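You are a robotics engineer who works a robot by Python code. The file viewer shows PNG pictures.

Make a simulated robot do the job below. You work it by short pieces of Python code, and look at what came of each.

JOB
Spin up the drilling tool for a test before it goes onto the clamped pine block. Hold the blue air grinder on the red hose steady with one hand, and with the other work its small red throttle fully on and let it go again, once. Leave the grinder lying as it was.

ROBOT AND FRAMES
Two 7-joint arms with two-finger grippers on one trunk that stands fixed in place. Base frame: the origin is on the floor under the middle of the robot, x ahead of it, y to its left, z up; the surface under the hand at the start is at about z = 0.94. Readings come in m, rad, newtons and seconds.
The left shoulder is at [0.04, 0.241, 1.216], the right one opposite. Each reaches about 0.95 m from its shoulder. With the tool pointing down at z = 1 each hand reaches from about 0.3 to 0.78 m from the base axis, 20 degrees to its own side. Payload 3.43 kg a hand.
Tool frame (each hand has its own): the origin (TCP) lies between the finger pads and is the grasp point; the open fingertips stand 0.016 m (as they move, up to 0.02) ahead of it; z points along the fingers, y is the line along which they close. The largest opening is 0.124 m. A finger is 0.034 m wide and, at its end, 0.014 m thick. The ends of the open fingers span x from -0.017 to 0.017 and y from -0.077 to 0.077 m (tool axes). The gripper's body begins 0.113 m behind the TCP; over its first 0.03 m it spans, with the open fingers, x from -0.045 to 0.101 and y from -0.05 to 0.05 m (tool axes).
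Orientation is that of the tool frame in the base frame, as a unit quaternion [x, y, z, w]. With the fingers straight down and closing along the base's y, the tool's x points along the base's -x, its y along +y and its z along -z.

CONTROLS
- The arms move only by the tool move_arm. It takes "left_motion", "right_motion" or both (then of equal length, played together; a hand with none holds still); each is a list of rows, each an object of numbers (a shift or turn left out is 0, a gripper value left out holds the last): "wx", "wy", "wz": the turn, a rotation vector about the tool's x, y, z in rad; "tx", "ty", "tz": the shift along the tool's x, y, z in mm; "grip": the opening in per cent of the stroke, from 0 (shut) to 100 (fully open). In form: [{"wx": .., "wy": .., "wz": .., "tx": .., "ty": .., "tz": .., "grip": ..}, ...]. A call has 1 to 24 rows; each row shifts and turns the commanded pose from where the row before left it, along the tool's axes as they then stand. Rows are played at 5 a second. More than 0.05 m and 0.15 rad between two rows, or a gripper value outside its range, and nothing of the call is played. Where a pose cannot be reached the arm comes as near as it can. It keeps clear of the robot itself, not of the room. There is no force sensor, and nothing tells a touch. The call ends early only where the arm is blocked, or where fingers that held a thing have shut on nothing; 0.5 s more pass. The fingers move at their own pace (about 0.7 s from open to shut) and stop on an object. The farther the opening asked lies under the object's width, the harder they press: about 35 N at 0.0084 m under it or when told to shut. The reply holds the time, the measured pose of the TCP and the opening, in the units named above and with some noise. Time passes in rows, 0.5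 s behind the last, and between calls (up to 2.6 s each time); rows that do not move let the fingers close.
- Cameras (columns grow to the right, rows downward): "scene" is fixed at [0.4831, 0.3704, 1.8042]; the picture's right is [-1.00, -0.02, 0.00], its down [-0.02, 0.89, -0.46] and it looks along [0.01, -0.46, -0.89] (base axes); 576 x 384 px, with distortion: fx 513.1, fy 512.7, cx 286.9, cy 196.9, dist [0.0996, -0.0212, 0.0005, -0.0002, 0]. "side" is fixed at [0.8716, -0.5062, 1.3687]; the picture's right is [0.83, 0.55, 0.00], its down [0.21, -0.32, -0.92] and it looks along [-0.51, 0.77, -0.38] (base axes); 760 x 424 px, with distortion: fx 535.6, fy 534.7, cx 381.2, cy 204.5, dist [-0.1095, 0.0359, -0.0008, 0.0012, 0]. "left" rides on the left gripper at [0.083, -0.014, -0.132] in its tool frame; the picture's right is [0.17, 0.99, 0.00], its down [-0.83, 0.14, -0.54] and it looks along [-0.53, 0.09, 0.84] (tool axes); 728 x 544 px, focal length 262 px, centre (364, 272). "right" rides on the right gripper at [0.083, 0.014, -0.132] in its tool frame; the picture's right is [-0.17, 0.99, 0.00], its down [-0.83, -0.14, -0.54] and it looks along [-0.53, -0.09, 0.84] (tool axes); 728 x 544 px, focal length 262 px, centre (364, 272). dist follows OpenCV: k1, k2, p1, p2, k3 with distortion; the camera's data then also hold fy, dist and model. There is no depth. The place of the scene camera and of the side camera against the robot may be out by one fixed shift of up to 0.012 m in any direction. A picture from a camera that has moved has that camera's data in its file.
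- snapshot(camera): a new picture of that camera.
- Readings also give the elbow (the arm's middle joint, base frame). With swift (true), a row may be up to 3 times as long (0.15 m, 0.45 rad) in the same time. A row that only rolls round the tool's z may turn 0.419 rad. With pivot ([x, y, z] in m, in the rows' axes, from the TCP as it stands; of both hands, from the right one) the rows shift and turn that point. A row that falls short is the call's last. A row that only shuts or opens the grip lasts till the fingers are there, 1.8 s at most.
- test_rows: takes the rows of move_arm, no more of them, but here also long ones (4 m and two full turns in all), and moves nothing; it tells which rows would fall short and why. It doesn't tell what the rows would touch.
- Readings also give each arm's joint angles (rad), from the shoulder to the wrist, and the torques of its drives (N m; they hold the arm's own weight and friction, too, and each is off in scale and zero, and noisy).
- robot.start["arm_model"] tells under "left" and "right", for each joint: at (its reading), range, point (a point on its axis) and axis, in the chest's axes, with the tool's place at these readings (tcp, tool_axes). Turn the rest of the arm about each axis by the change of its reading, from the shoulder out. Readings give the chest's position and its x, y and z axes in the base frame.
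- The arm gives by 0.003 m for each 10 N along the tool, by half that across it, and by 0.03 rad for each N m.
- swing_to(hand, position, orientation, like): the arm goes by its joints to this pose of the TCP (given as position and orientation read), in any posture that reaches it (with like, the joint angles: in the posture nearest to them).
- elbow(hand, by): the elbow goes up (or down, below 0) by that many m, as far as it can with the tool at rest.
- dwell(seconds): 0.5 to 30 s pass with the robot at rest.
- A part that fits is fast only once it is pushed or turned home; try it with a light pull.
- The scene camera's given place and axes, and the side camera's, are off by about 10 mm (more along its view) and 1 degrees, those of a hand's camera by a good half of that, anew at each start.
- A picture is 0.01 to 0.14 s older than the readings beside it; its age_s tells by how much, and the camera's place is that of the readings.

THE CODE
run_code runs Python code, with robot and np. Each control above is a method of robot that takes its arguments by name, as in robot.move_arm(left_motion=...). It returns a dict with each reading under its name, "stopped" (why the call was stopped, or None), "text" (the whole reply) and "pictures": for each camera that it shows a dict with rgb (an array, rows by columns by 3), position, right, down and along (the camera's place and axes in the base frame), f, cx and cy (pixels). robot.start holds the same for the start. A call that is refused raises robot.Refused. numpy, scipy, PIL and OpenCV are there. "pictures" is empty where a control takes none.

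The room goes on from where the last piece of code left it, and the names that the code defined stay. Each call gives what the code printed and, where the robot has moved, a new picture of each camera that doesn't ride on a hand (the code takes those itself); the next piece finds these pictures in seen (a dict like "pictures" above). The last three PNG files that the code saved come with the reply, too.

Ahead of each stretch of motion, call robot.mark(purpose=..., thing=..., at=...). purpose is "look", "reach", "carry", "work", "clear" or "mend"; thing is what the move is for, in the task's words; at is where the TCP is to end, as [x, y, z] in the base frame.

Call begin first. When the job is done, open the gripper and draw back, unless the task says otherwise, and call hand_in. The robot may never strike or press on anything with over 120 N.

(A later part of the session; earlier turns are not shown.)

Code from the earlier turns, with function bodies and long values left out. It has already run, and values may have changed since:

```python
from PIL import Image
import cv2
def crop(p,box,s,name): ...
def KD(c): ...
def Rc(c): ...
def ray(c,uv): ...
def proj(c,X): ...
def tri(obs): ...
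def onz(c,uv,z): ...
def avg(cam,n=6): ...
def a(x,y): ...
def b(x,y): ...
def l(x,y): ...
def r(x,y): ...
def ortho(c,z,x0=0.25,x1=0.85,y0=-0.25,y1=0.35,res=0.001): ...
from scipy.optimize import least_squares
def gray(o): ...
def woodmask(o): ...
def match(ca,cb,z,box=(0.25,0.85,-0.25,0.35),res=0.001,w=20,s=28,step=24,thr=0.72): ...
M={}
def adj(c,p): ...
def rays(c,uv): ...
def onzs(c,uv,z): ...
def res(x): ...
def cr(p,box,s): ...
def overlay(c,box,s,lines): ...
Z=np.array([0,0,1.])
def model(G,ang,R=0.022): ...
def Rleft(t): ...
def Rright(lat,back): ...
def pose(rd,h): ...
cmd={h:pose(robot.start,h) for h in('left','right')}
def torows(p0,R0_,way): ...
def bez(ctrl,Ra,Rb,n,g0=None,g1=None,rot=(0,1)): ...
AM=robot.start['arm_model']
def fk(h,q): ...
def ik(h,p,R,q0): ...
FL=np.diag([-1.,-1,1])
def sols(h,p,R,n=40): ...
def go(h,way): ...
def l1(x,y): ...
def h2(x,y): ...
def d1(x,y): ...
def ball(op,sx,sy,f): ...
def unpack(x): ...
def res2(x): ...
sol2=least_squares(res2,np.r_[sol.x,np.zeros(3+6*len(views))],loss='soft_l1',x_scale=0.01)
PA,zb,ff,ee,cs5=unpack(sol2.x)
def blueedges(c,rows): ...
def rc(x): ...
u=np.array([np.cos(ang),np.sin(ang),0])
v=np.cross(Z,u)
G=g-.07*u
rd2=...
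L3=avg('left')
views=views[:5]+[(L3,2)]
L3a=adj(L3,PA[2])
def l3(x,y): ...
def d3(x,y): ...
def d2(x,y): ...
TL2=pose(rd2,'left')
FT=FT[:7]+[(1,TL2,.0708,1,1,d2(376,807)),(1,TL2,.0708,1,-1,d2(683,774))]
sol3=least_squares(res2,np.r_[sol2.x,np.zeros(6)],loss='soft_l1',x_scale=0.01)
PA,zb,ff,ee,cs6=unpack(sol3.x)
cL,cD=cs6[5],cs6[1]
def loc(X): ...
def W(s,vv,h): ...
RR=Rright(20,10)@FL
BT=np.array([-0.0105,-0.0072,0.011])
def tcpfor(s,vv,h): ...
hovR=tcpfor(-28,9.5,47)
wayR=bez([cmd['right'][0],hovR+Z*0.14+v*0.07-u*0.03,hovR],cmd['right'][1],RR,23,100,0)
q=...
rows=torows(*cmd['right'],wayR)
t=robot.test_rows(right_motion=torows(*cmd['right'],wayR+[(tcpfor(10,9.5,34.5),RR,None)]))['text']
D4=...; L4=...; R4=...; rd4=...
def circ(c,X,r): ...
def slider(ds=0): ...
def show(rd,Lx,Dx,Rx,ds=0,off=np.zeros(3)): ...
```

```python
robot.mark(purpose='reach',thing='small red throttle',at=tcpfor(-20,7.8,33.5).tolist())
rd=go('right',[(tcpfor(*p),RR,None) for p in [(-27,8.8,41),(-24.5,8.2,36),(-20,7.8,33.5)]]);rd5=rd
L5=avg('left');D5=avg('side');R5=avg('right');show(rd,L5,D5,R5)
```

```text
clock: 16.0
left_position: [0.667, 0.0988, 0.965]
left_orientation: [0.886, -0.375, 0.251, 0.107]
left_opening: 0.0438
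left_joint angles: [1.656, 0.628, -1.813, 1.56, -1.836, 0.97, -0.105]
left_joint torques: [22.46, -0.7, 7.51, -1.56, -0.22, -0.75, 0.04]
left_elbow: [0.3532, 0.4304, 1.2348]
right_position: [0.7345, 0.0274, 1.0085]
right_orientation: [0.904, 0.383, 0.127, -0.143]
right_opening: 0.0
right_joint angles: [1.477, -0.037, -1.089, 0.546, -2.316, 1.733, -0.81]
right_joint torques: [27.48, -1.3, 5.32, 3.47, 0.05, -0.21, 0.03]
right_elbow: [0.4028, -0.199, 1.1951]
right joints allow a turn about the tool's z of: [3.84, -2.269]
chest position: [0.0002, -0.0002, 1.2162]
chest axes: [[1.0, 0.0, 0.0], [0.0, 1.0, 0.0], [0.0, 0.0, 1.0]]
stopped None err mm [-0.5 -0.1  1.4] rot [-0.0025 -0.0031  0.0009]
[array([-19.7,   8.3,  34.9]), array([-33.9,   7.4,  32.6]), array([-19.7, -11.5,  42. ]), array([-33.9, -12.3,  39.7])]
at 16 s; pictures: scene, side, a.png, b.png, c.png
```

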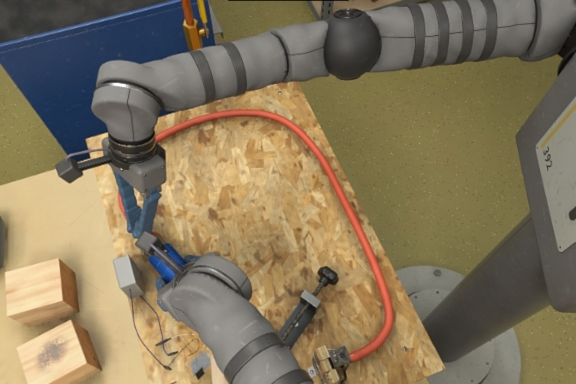

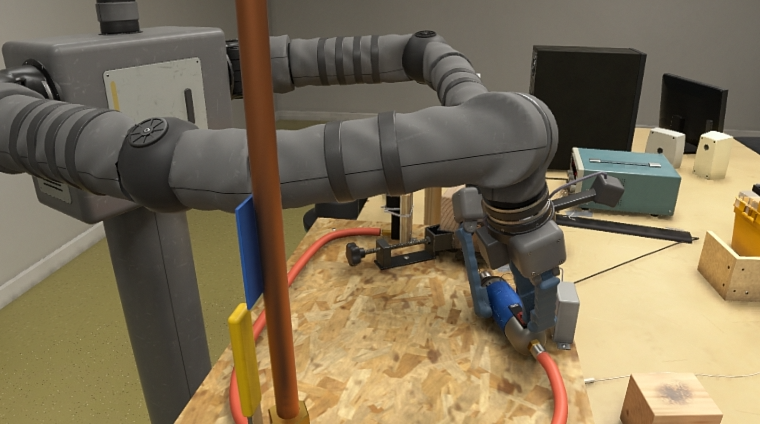

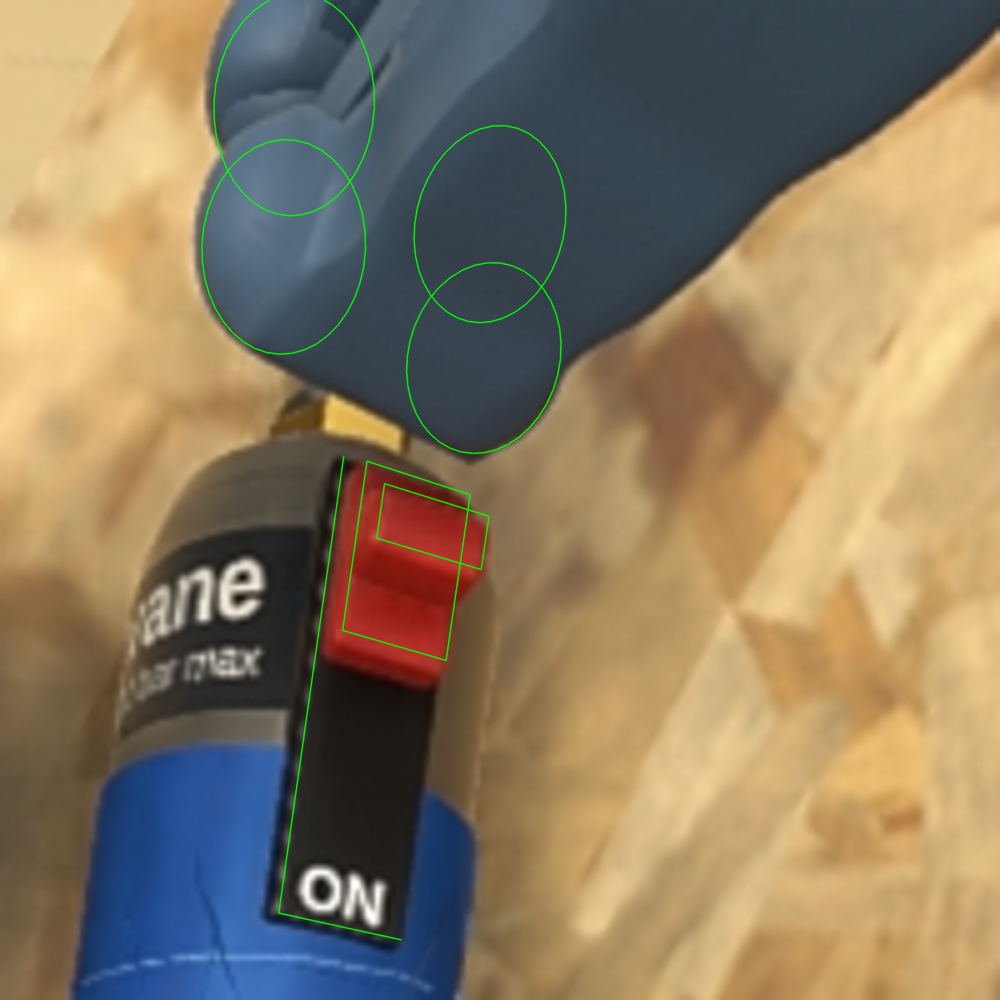

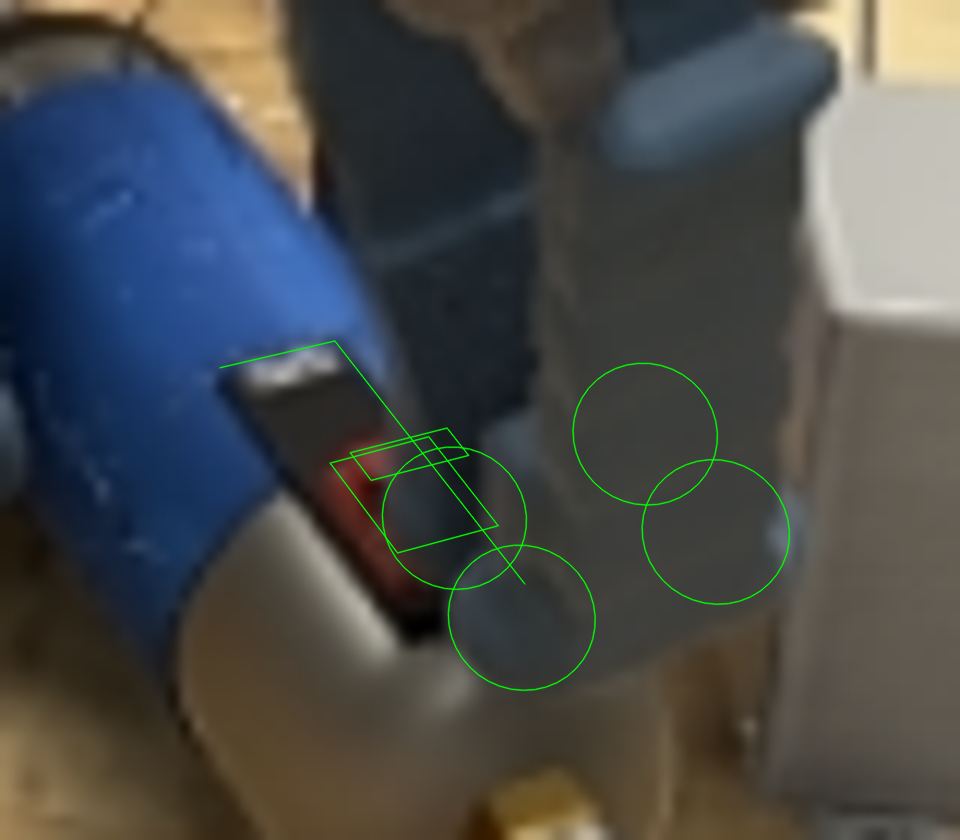

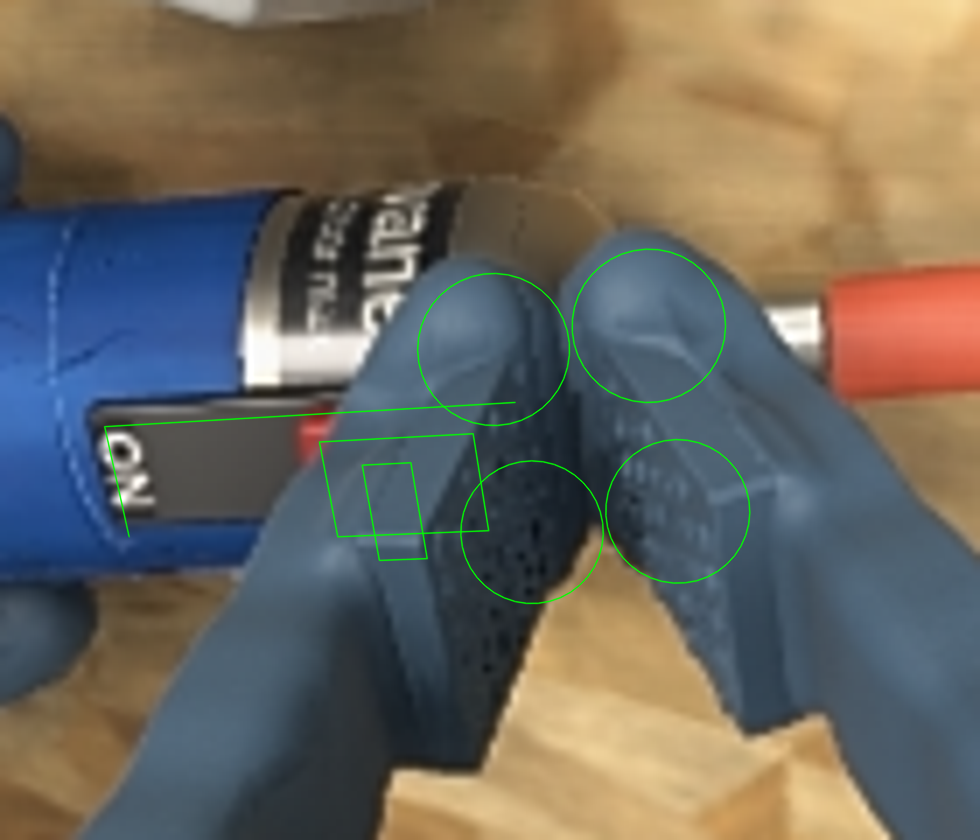

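```python
cLL=adj(adj(L3,PA[2]),ee[5])
def travel(Lx):
    ss=np.arange(-5,34,.1);out=[]
    for vv in (2,4,6):
        uv=proj(cLL,np.array([W(s,vv,23) for s in ss])).astype(np.float32)
        im=cv2.remap(Lx['rgb'].astype(np.float32),uv[None,:,0],uv[None,:,1],cv2.INTER_LINEAR)[0];red=im[:,0]-im[:,1]
        out.append(ss[np.where(red>45)[0][-1]])
    return np.mean(out).round(2)
def shift(Lx,box=(350,175,400,240)):
    t=L5['rgb'][box[1]:box[3],box[0]:box[2]];m=cv2.matchTemplate(cv2.resize(Lx['rgb'][box[1]-15:box[3]+15,box[0]-15:box[2]+15],None,fx=4,fy=4),cv2.resize(t,None,fx=4,fy=4),cv2.TM_CCOEFF_NORMED)
    return np.array(cv2.minMaxLoc(m)[3])/4-15
t0=travel(L5);print('rest',t0)
robot.mark(purpose='work',thing='small red throttle',at=tcpfor(4,9,33.3).tolist())
rd=go('right',[(tcpfor(*p),RR,None) for p in [(-16.5,8.8,33.3),(-13,9,33.3),(-9.5,9,33.3),(-6,9,33.3),(-3,9,33.3)]]);rd6=rd
L6=avg('left',3);D6=avg('side',3);print('travel',travel(L6)-t0,shift(L6))
p,R=pose(rd,'right');print(loc(p+R@BT))
crop(L6,(320,20,520,220),5,'a.png');crop(L6,(250,30,480,430),3,'b.png')
```

```text
rest 3.8
clock: 17.4
left_position: [0.667, 0.0988, 0.965]
left_orientation: [0.886, -0.375, 0.251, 0.108]
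left_opening: 0.0438
left_joint angles: [1.656, 0.628, -1.813, 1.56, -1.836, 0.97, -0.106]
left_joint torques: [22.79, -1.14, 7.45, -1.54, -0.3, -0.66, 0.09]
left_elbow: [0.3532, 0.4304, 1.2348]
right_position: [0.7208, 0.0386, 1.0095]
right_orientation: [0.904, 0.383, 0.127, -0.144]
right_opening: 0.0
right_joint angles: [1.45, -0.002, -1.098, 0.679, -2.33, 1.745, -0.724]
right_joint torques: [27.0, -1.23, 6.06, 4.03, 0.3, -0.12, 0.07]
right_elbow: [0.4069, -0.2129, 1.187]
right joints allow a turn about the tool's z of: [3.84, -2.269]
chest position: [0.0002, -0.0002, 1.2162]
chest axes: [[1.0, 0.0, 0.0], [0.0, 1.0, 0.0], [0.0, 0.0, 1.0]]
stopped None err mm [-1.5 -0.3  2.6] rot [-0.0007 -0.0023  0.0012]
travel 11.030000000000001 [0. 0.]
[-2.1 10.3 35.9]
at 20 s; pictures: scene, side, a.png, b.png
```

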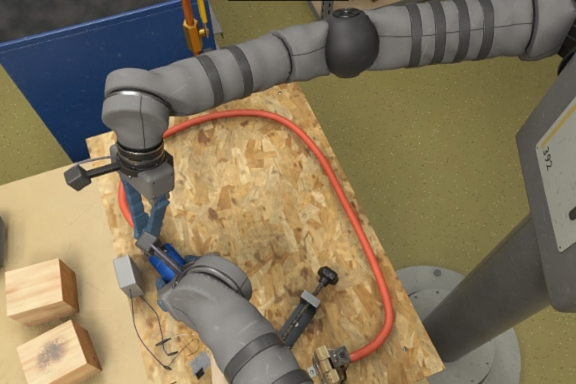

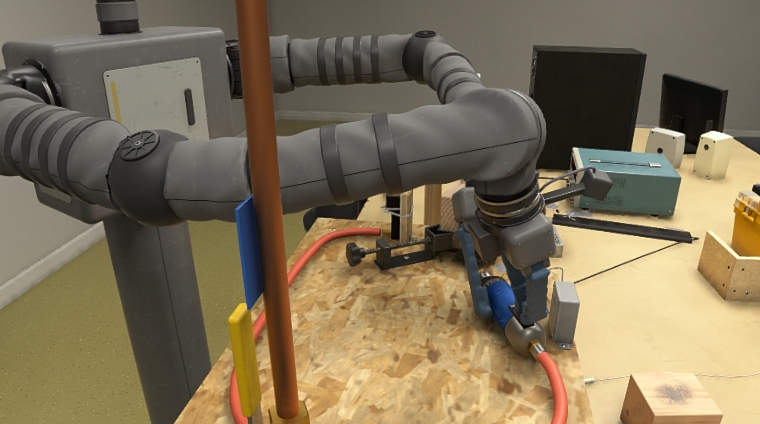

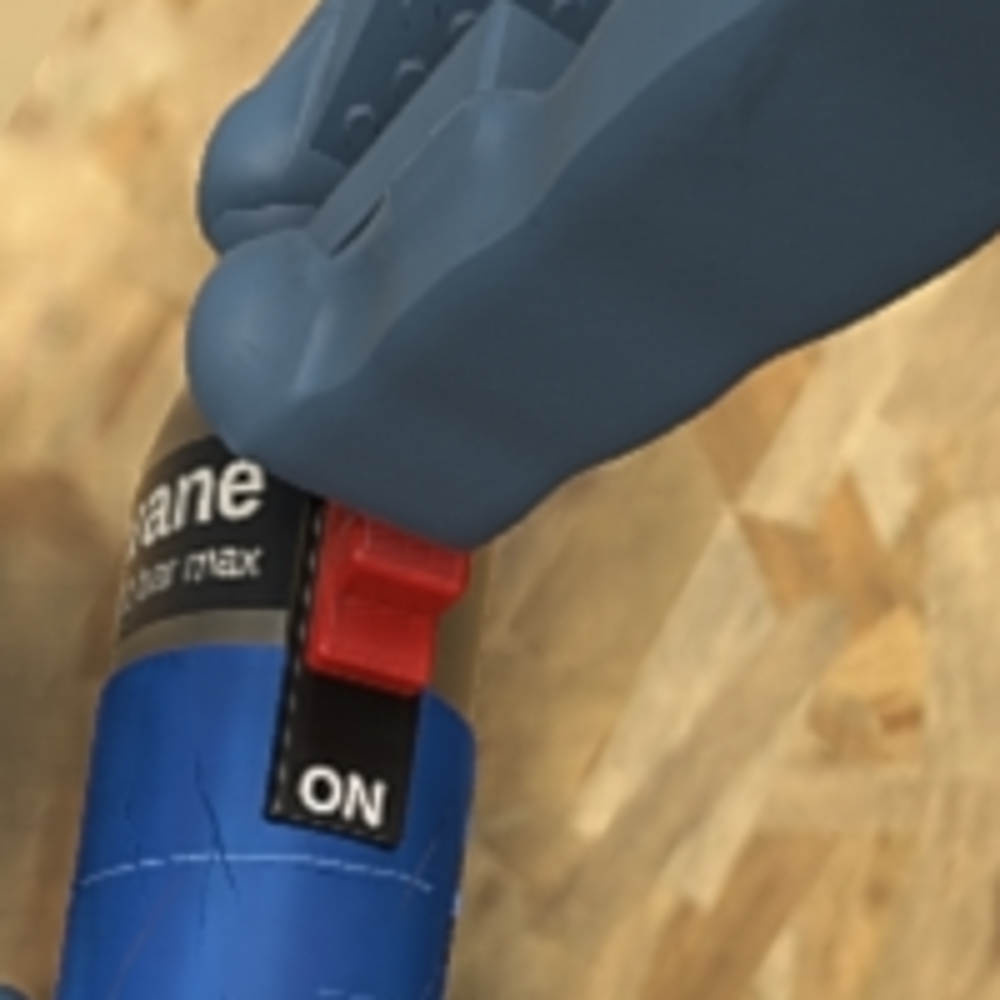

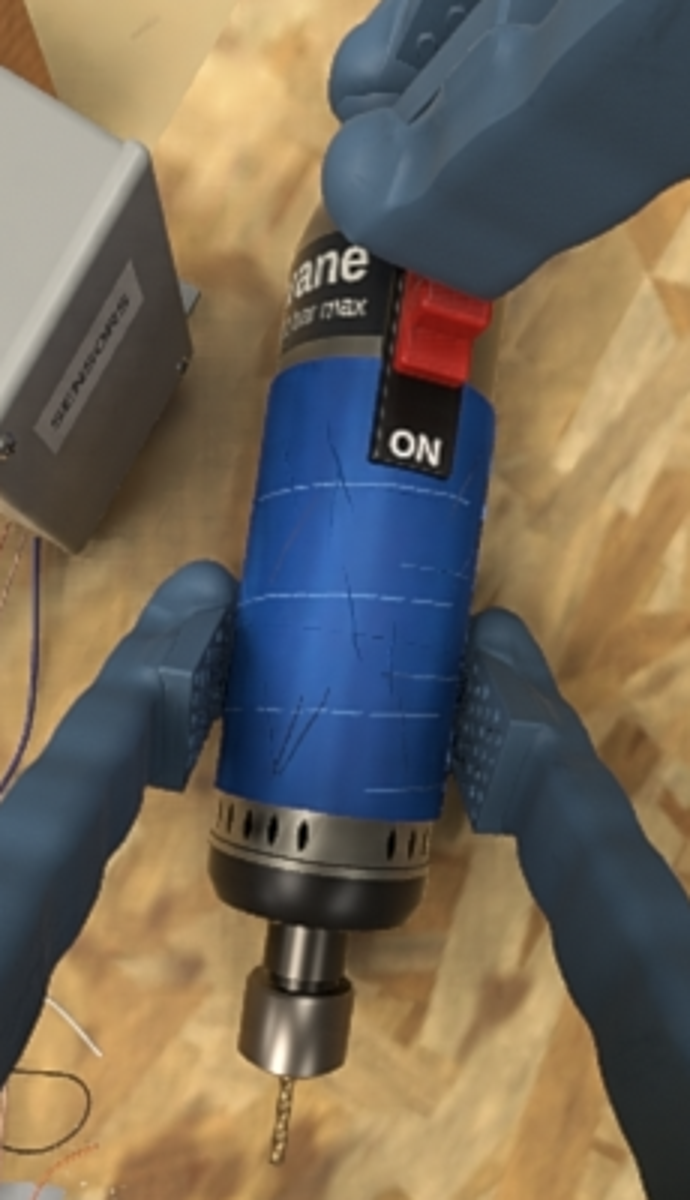

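```python
rd=go('right',[(tcpfor(*p),RR,None) for p in [(-0.5,8.7,32.4),(2,8.5,31.9)]]);rd7=rd
L7=avg('left',1);print('travel',travel(L7)-t0,shift(L7))
p,R=pose(rd,'right');print(loc(p+R@BT))
crop(L7,(320,20,520,220),5,'a.png');crop(L7,(0,0,728,544),2,'b.png')
```

```text
clock: 22.8
left_position: [0.6669, 0.0988, 0.965]
left_orientation: [0.886, -0.375, 0.251, 0.107]
left_opening: 0.0438
left_joint angles: [1.656, 0.63, -1.813, 1.56, -1.836, 0.97, -0.106]
left_joint torques: [22.92, -0.57, 7.78, -1.1, -0.14, -0.82, 0.02]
left_elbow: [0.3532, 0.4304, 1.2348]
right_position: [0.719, 0.0416, 1.0075]
right_orientation: [0.903, 0.383, 0.128, -0.143]
right_opening: 0.0
right_joint angles: [1.445, 0.002, -1.1, 0.695, -2.334, 1.744, -0.71]
right_joint torques: [26.09, -2.76, 5.86, 4.63, 0.57, -0.04, 0.16]
right_elbow: [0.4052, -0.2132, 1.1849]
right joints allow a turn about the tool's z of: [3.84, -2.269]
chest position: [0.0002, -0.0003, 1.2162]
chest axes: [[1.0, -0.0001, 0.0], [0.0001, 1.0, 0.0001], [0.0, -0.0001, 1.0]]
stopped None err mm [-0.2 -1.2  2. ] rot [-0.003  -0.001  -0.0001]
travel 14.2 [0. 0.]
[ 1.2  9.5 33.9]
at 23 s; pictures: scene, side, a.png, b.png
```

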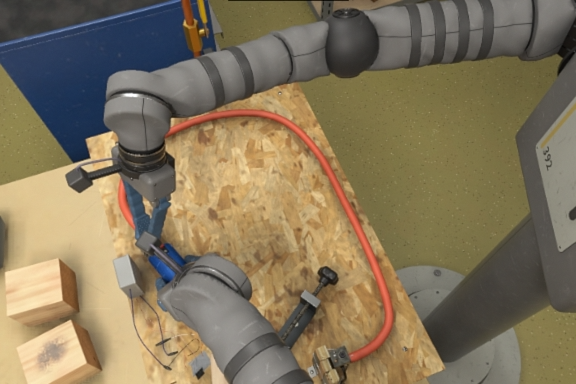

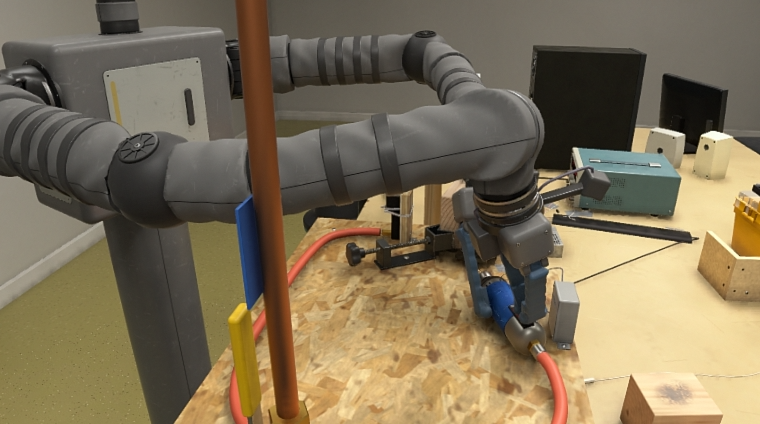

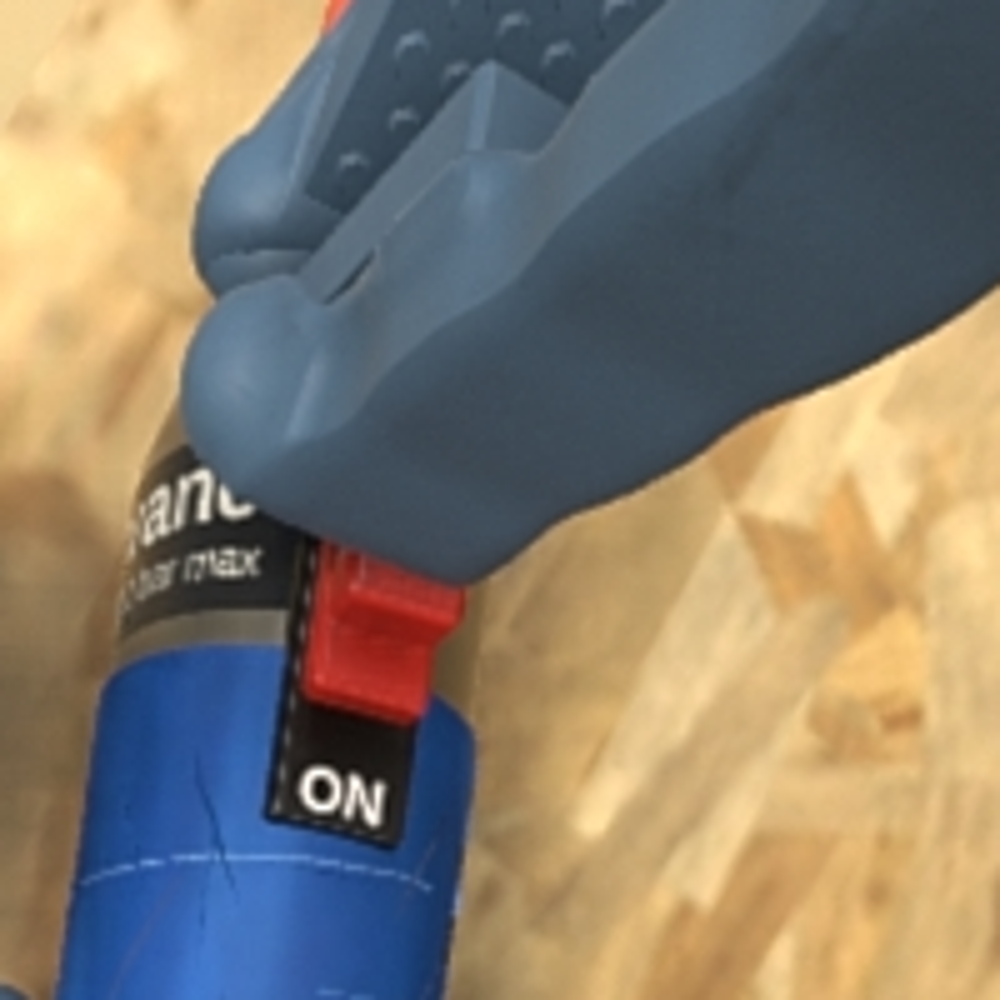

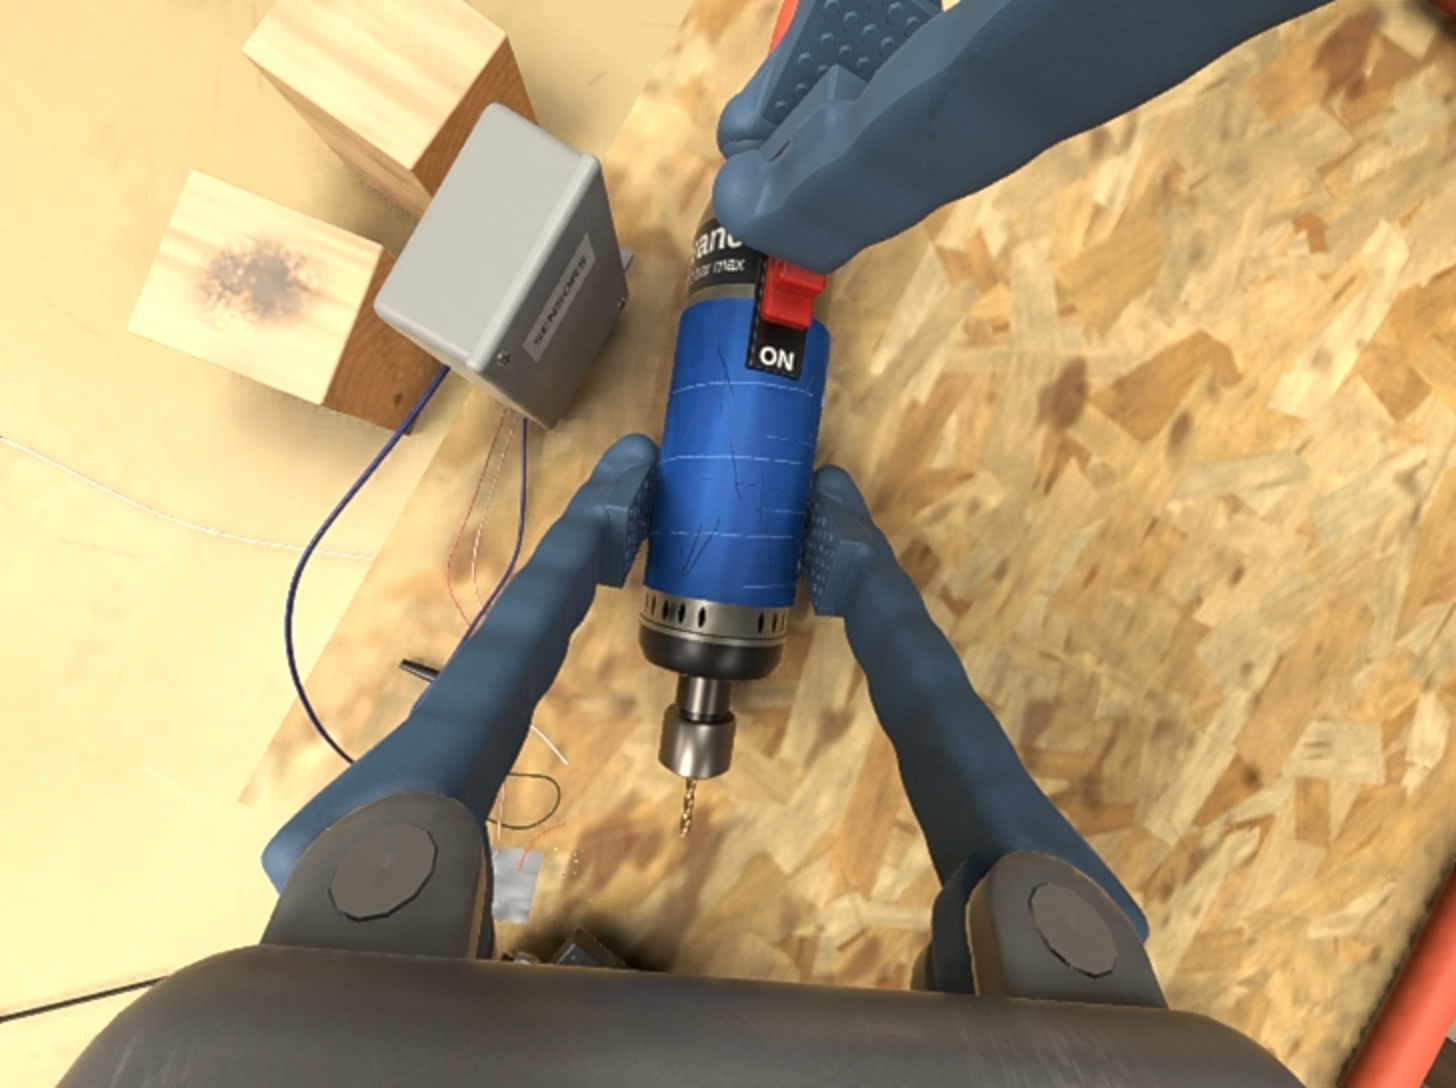

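```python
rd=go('right',[(tcpfor(5,8.5,31.9),RR,None)]);rd8=rd
L8=avg('left',1);print('travel',travel(L8)-t0,shift(L8),'board',shift(L8,(480,160,580,260)))
p,R=pose(rd,'right');print(loc(p+R@BT))
crop(L8,(320,20,520,220),5,'a.png')
Image.fromarray(np.hstack([cr(x,(322,350,372,425),5) for x in (L3,L5,L6,L7,L8)])).save('b.png')
```

```text
clock: 26.1
left_position: [0.6654, 0.1007, 0.965]
left_orientation: [0.885, -0.377, 0.251, 0.106]
left_opening: 0.0438
left_joint angles: [1.658, 0.632, -1.815, 1.564, -1.836, 0.972, -0.11]
left_joint torques: [23.41, -1.5, 8.51, -1.64, -0.3, -1.6, 0.15]
left_elbow: [0.3516, 0.4352, 1.2332]
right_position: [0.7172, 0.0426, 1.0085]
right_orientation: [0.903, 0.383, 0.129, -0.142]
right_opening: 0.0
right_joint angles: [1.442, 0.009, -1.101, 0.719, -2.339, 1.744, -0.696]
right_joint torques: [24.19, -6.5, 6.01, 6.5, 1.93, 1.17, 0.16]
right_elbow: [0.4051, -0.2158, 1.1816]
right joints allow a turn about the tool's z of: [3.84, -2.269]
chest position: [0.0003, -0.0004, 1.2162]
chest axes: [[1.0, 0.0, -0.0001], [0.0, 1.0, 0.0001], [0.0001, -0.0001, 1.0]]
stopped None err mm [ 0.1 -2.3  3. ] rot [-0.0055 -0.     -0.0007]
travel 14.129999999999999 [0. 0.] board [ 0.   -2.75]
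[ 3.2 10.  34.9]
at 27 s; pictures: scene, side, a.png, b.png
```

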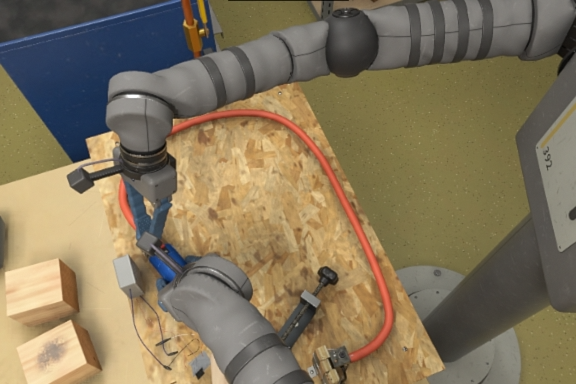

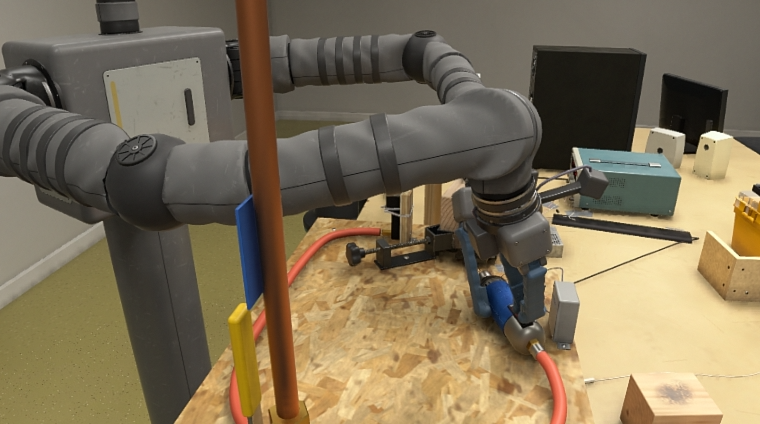

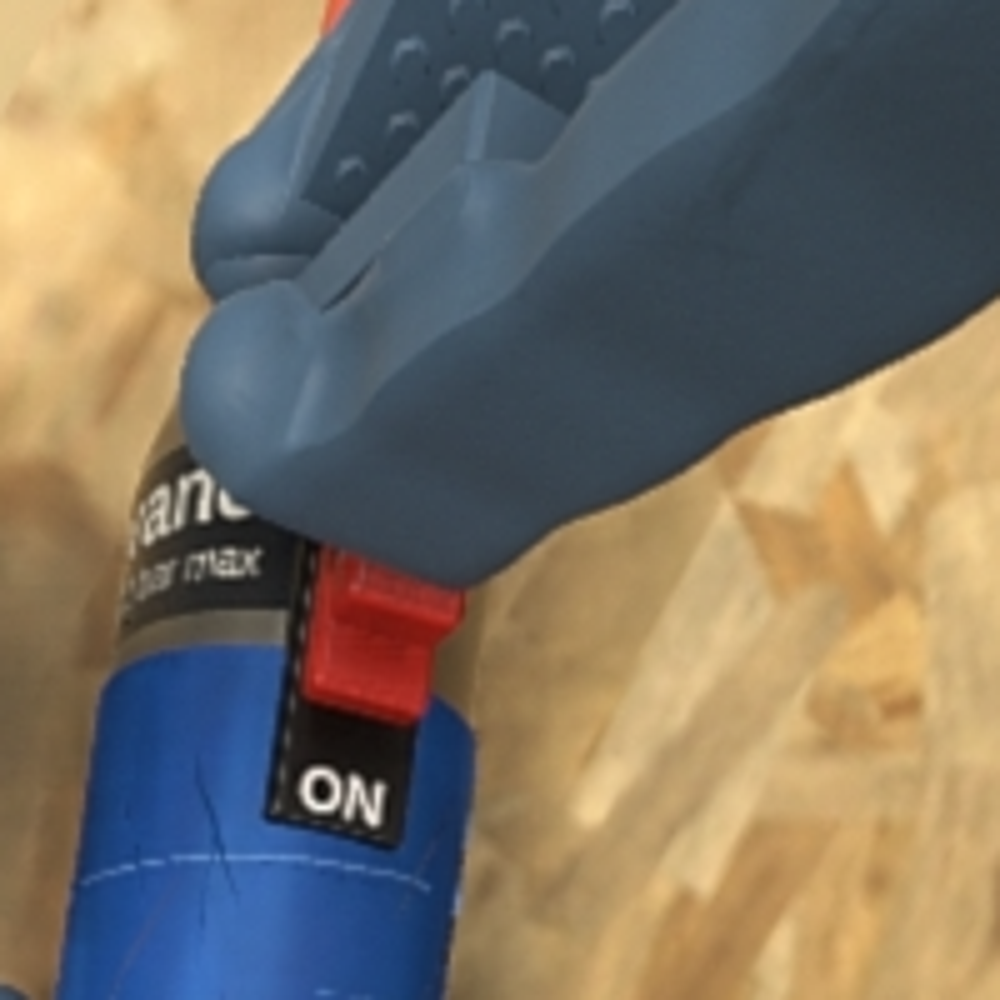

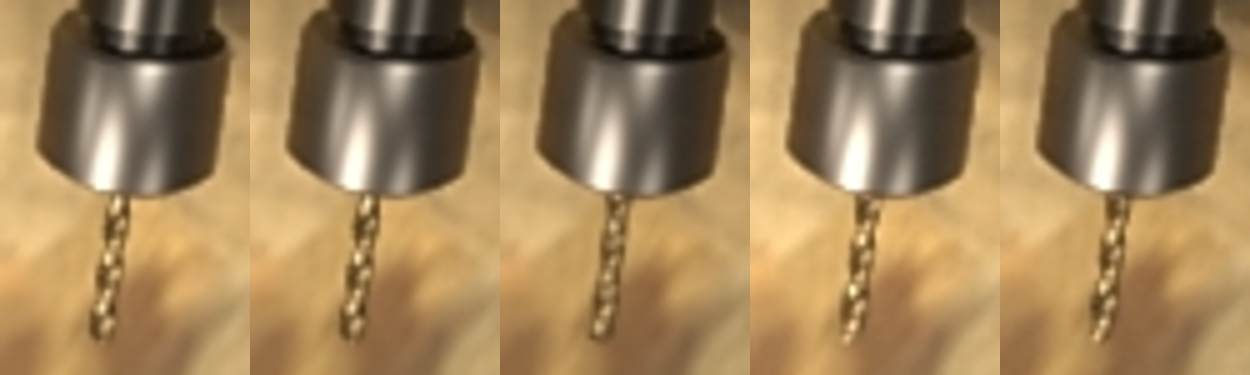

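```python
robot.mark(purpose='work',thing='small red throttle',at=tcpfor(-24,9,37).tolist())
rd=go('right',[(tcpfor(*p),RR,None) for p in [(0,8.5,32.5),(-7,8.5,33.3),(-15,8.5,34),(-24,9,37)]])
L9=avg('left',1);tr=travel(L9)-t0;print('travel',tr,shift(L9),'board',shift(L9,(480,160,580,260)))
if abs(tr)<1:
    endR=cmd['right'][0]+np.array([-0.06,-0.10,0.12])
    robot.mark(purpose='clear',thing='small red throttle',at=endR.tolist())
    w=bez([cmd['right'][0],cmd['right'][0]-u*0.025+Z*0.05+v*.015,endR],RR,RR,8)
    w=[(p,R,g) for (p,R,_),g in zip(w,[0,0,20,45,70,90,100,100])]
    rd=go('right',w)
LL=[avg('left',1) for _ in range(4)];print(travel(LL[-1])-t0)
crop(LL[-1],(250,30,480,430),3,'a.png')
Image.fromarray(np.hstack([cr(x,(322,350,372,425),5) for x in [L9]+LL])).save('b.png')
```

```text
clock: 28.8
left_position: [0.6661, 0.0988, 0.9654]
left_orientation: [0.886, -0.375, 0.25, 0.106]
left_opening: 0.0438
left_joint angles: [1.656, 0.63, -1.815, 1.562, -1.838, 0.97, -0.105]
left_joint torques: [22.77, -0.22, 7.74, -1.27, -0.21, -0.77, 0.02]
left_elbow: [0.3529, 0.4335, 1.2347]
right_position: [0.735, 0.0246, 1.0115]
right_orientation: [0.903, 0.384, 0.126, -0.145]
right_opening: 0.0
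right_joint angles: [1.484, -0.031, -1.098, 0.543, -2.302, 1.737, -0.815]
right_joint torques: [28.72, -1.22, 5.11, 3.35, 0.18, -0.37, 0.04]
right_elbow: [0.4073, -0.2007, 1.1965]
right joints allow a turn about the tool's z of: [3.84, -2.269]
chest position: [0.0002, -0.0002, 1.2162]
chest axes: [[1.0, 0.0, 0.0], [0.0, 1.0, 0.0], [0.0, 0.0, 1.0]]
stopped None err mm [-1.9  0.8  0.9] rot [ 0.0024 -0.0034 -0.0008]
travel 14.029999999999998 [0. 0.] board [ 0.  -0.5]
14.099999999999998
at 31 s; pictures: scene, side, a.png, b.png
```

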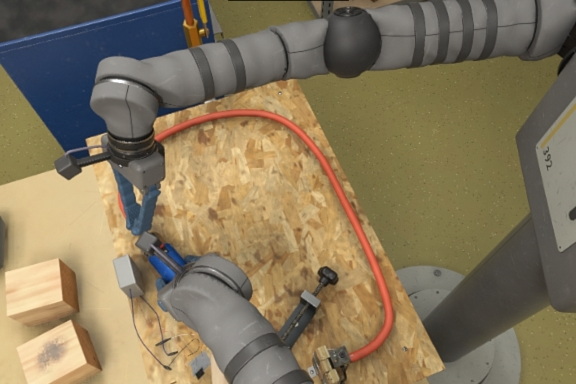

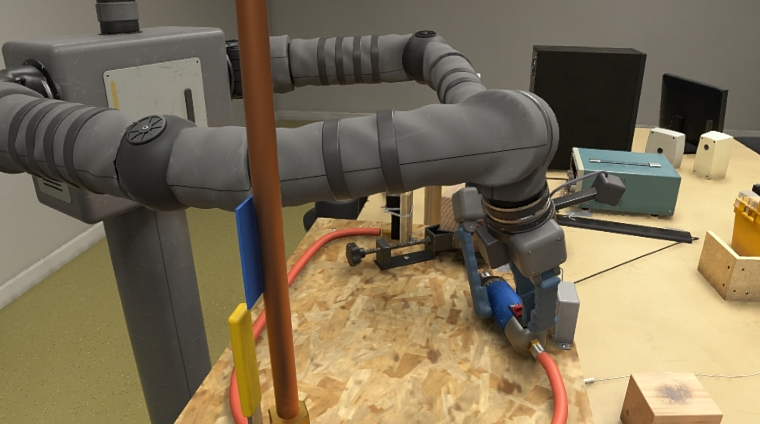

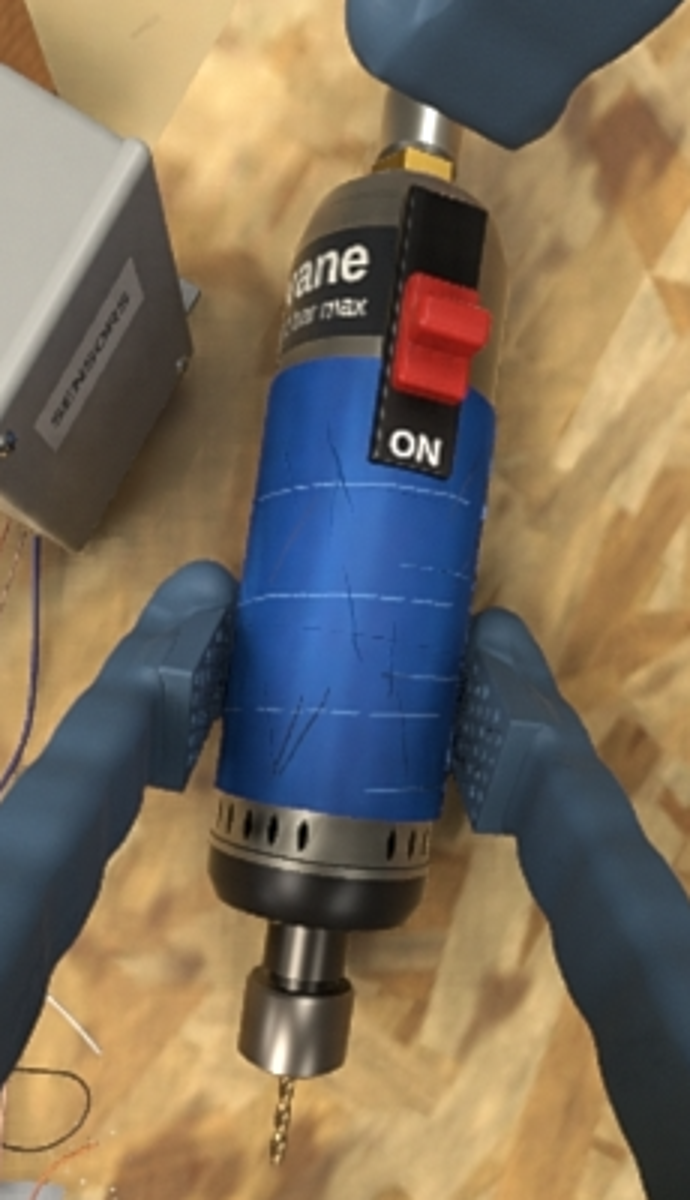

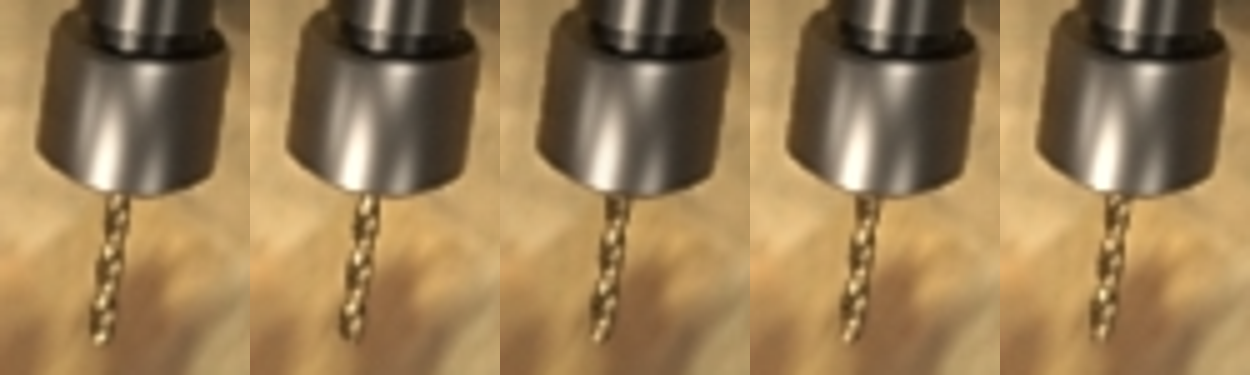

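```python
BT2=np.array([-0.0105,-0.0297,0.0128])
def tcp2(s,vv,h): return W(s,vv,h)-RR@BT2
print(loc(cmd['right'][0]+RR@BT2))
robot.mark(purpose='reach',thing='small red throttle',at=tcp2(22.5,8,33).tolist())
rd=go('right',[(tcp2(*p),RR,36) for p in [(2,9.5,44),(9,9,46.5),(17,8.5,46.5),(22.5,8,45),(23,8,42)]]);rd10=rd
def show2(rd,Lx,Dx,Rx,ds=0):
    p,R=pose(rd,'right');B=[p+R@np.array([sx*.0105,sy*(rd['right_opening']/2+.0072),.0128]) for sx in(-1,1) for sy in(-1,1)]
    print([loc(x) for x in B])
    for c,box,s,n in [(adj(adj(Lx,PA[2]),ee[5]),(320,20,520,220),5,'a'),(adj(Dx,PA[1]),(490,280,570,355),12,'b'),(adj(Rx,PA[3]),(280,210,440,330),6,'c')]:
        Image.fromarray(overlay(c,box,s,[circ(c,x,.007) for x in B]+slider(ds))).save(n+'.png')
show2(rd,avg('left',1),avg('side',2),avg('right',1),14.3)
```

```text
[-1.5  9.7 39. ]
clock: 33.0
left_position: [0.6661, 0.0988, 0.9654]
left_orientation: [0.886, -0.375, 0.251, 0.106]
left_opening: 0.0438
left_joint angles: [1.656, 0.63, -1.813, 1.562, -1.838, 0.97, -0.105]
left_joint torques: [22.54, -0.55, 7.13, -1.55, -0.26, -0.6, 0.06]
left_elbow: [0.3542, 0.4329, 1.2349]
right_position: [0.7203, 0.0449, 1.015]
right_orientation: [0.904, 0.384, 0.126, -0.144]
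right_opening: 0.0442
right_joint angles: [1.463, -0.007, -1.11, 0.681, -2.318, 1.745, -0.712]
right_joint torques: [27.08, -0.44, 5.98, 3.63, 0.05, -0.26, 0.1]
right_elbow: [0.4042, -0.2107, 1.1891]
right joints allow a turn about the tool's z of: [3.84, -2.269]
chest position: [0.0002, -0.0002, 1.2162]
chest axes: [[1.0, 0.0, 0.0], [0.0, 1.0, 0.0], [0.0, 0.0, 1.0]]
stopped None err mm [-0.8  2.3  1.4] rot [ 0.0003 -0.0044 -0.0003]
[array([24.8,  7. , 43.4]), array([-32.9,   3.5,  33.8]), array([ 24.8, -12.8,  50.5]), array([-32.9, -16.3,  40.9])]
at 35 s; pictures: scene, side, a.png, b.png, c.png
```

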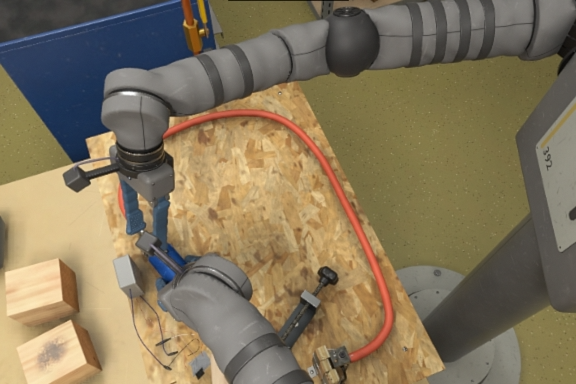

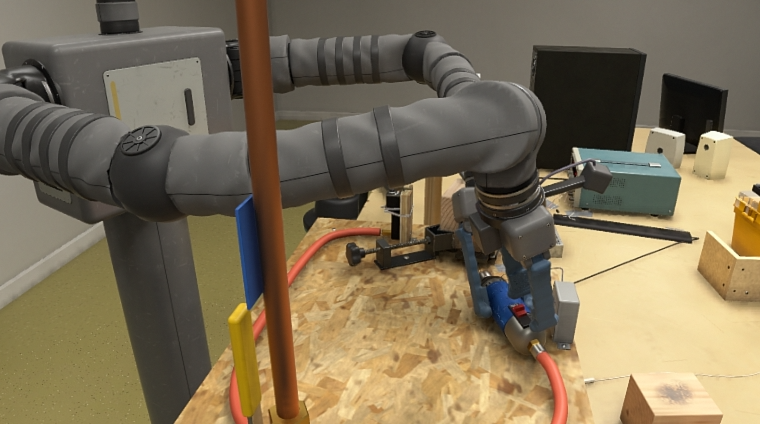

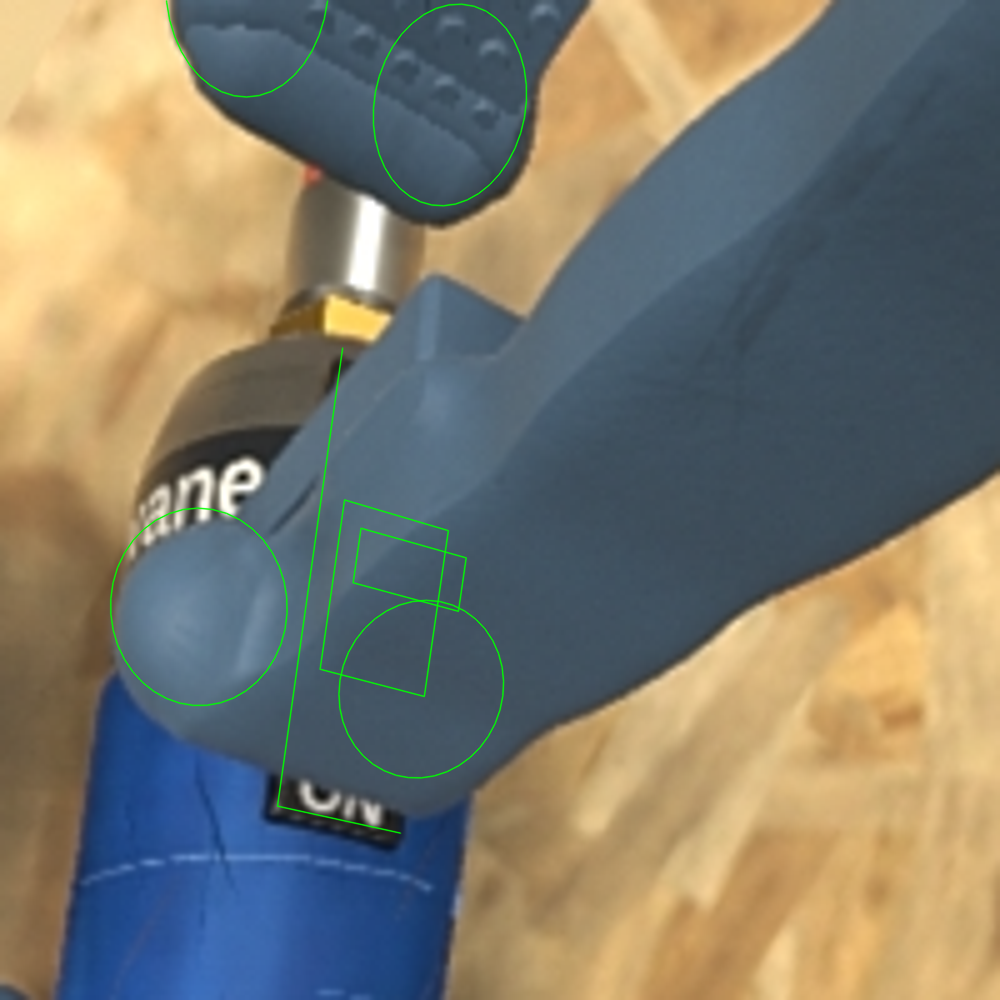

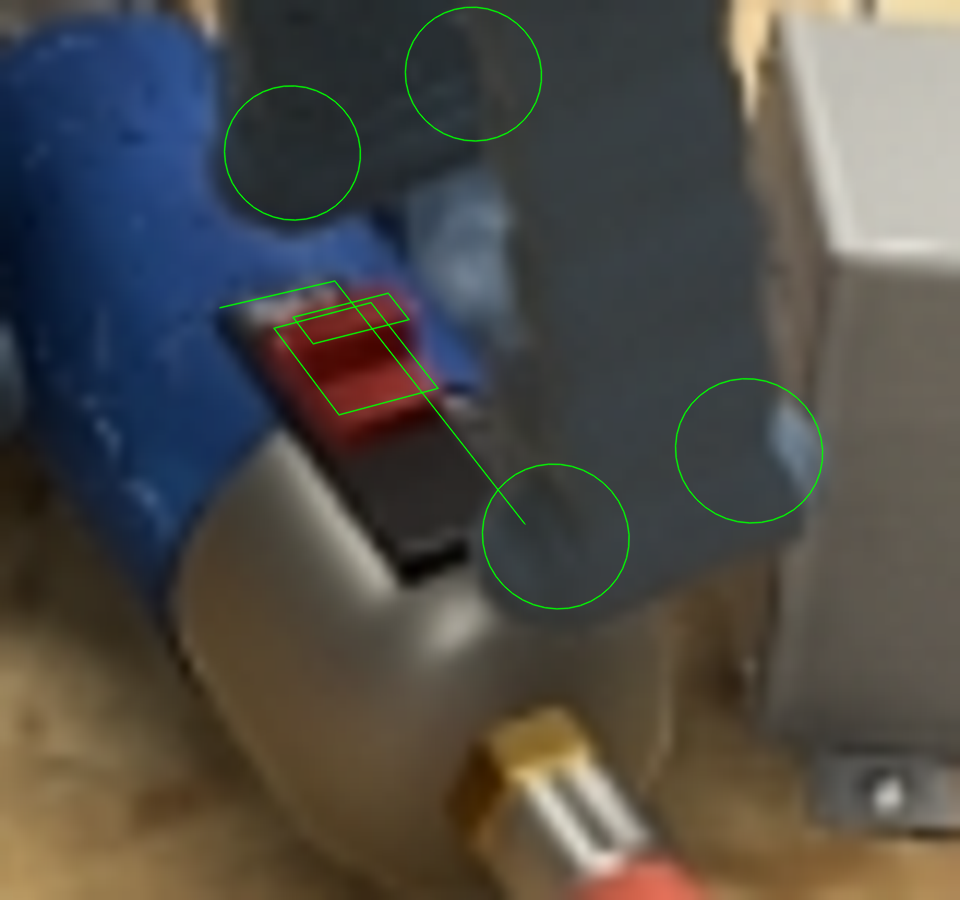

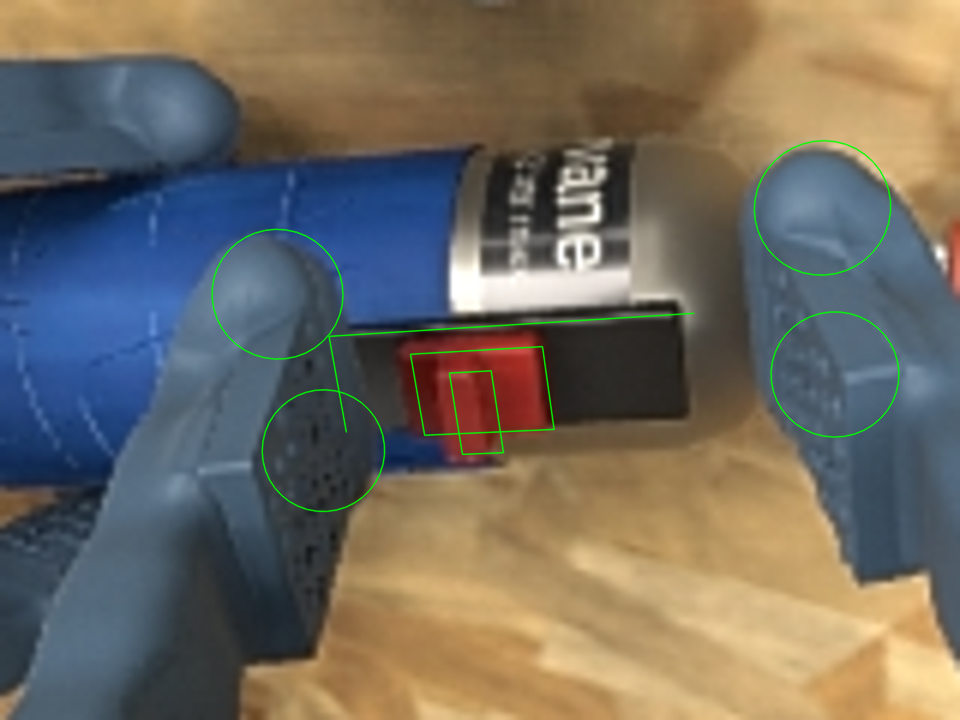

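```python
robot.mark(purpose='work',thing='small red throttle',at=tcp2(2,9,33.6).tolist())
rd=go('right',[(tcp2(*p),RR,None) for p in [(23,8.5,37.5),(21,9,34.2),(17,9,33.6),(12,9,33.6),(7,9,33.6),(3,9,33.6)]]);rd11=rd
R11=avg('right',1);L11=avg('left',1);print('board',shift(L11,(480,260,580,360)))
show2(rd,L11,avg('side',2),R11,0.3)
```

```text
clock: 36.9
left_position: [0.6661, 0.0988, 0.9654]
left_orientation: [0.886, -0.375, 0.251, 0.106]
left_opening: 0.0438
left_joint angles: [1.656, 0.628, -1.813, 1.56, -1.838, 0.97, -0.105]
left_joint torques: [22.94, 0.4, 7.18, -0.68, -0.09, -0.49, 0.09]
left_elbow: [0.3538, 0.431, 1.2345]
right_position: [0.7317, 0.0297, 1.0075]
right_orientation: [0.903, 0.383, 0.126, -0.146]
right_opening: 0.0447
right_joint angles: [1.475, -0.03, -1.107, 0.562, -2.292, 1.726, -0.798]
right_joint torques: [26.93, 1.75, 4.24, 1.49, -0.97, -1.03, -0.06]
right_elbow: [0.4042, -0.2022, 1.1928]
right joints allow a turn about the tool's z of: [3.84, -2.269]
chest position: [-0.0001, -0.0001, 1.2162]
chest axes: [[1.0, 0.0001, 0.0002], [-0.0001, 1.0, -0.0001], [-0.0002, 0.0001, 1.0]]
stopped None err mm [-2.6  2.1  2.3] rot [ 0.004  -0.0024  0.0012]
board [ 0.   -0.25]
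[array([ 6.2,  9.4, 36. ]), array([-51.9,   5.9,  26.1]), array([  6.2, -10.3,  43.2]), array([-51.9, -13.9,  33.3])]
at 39 s; pictures: scene, side, a.png, b.png, c.png
```

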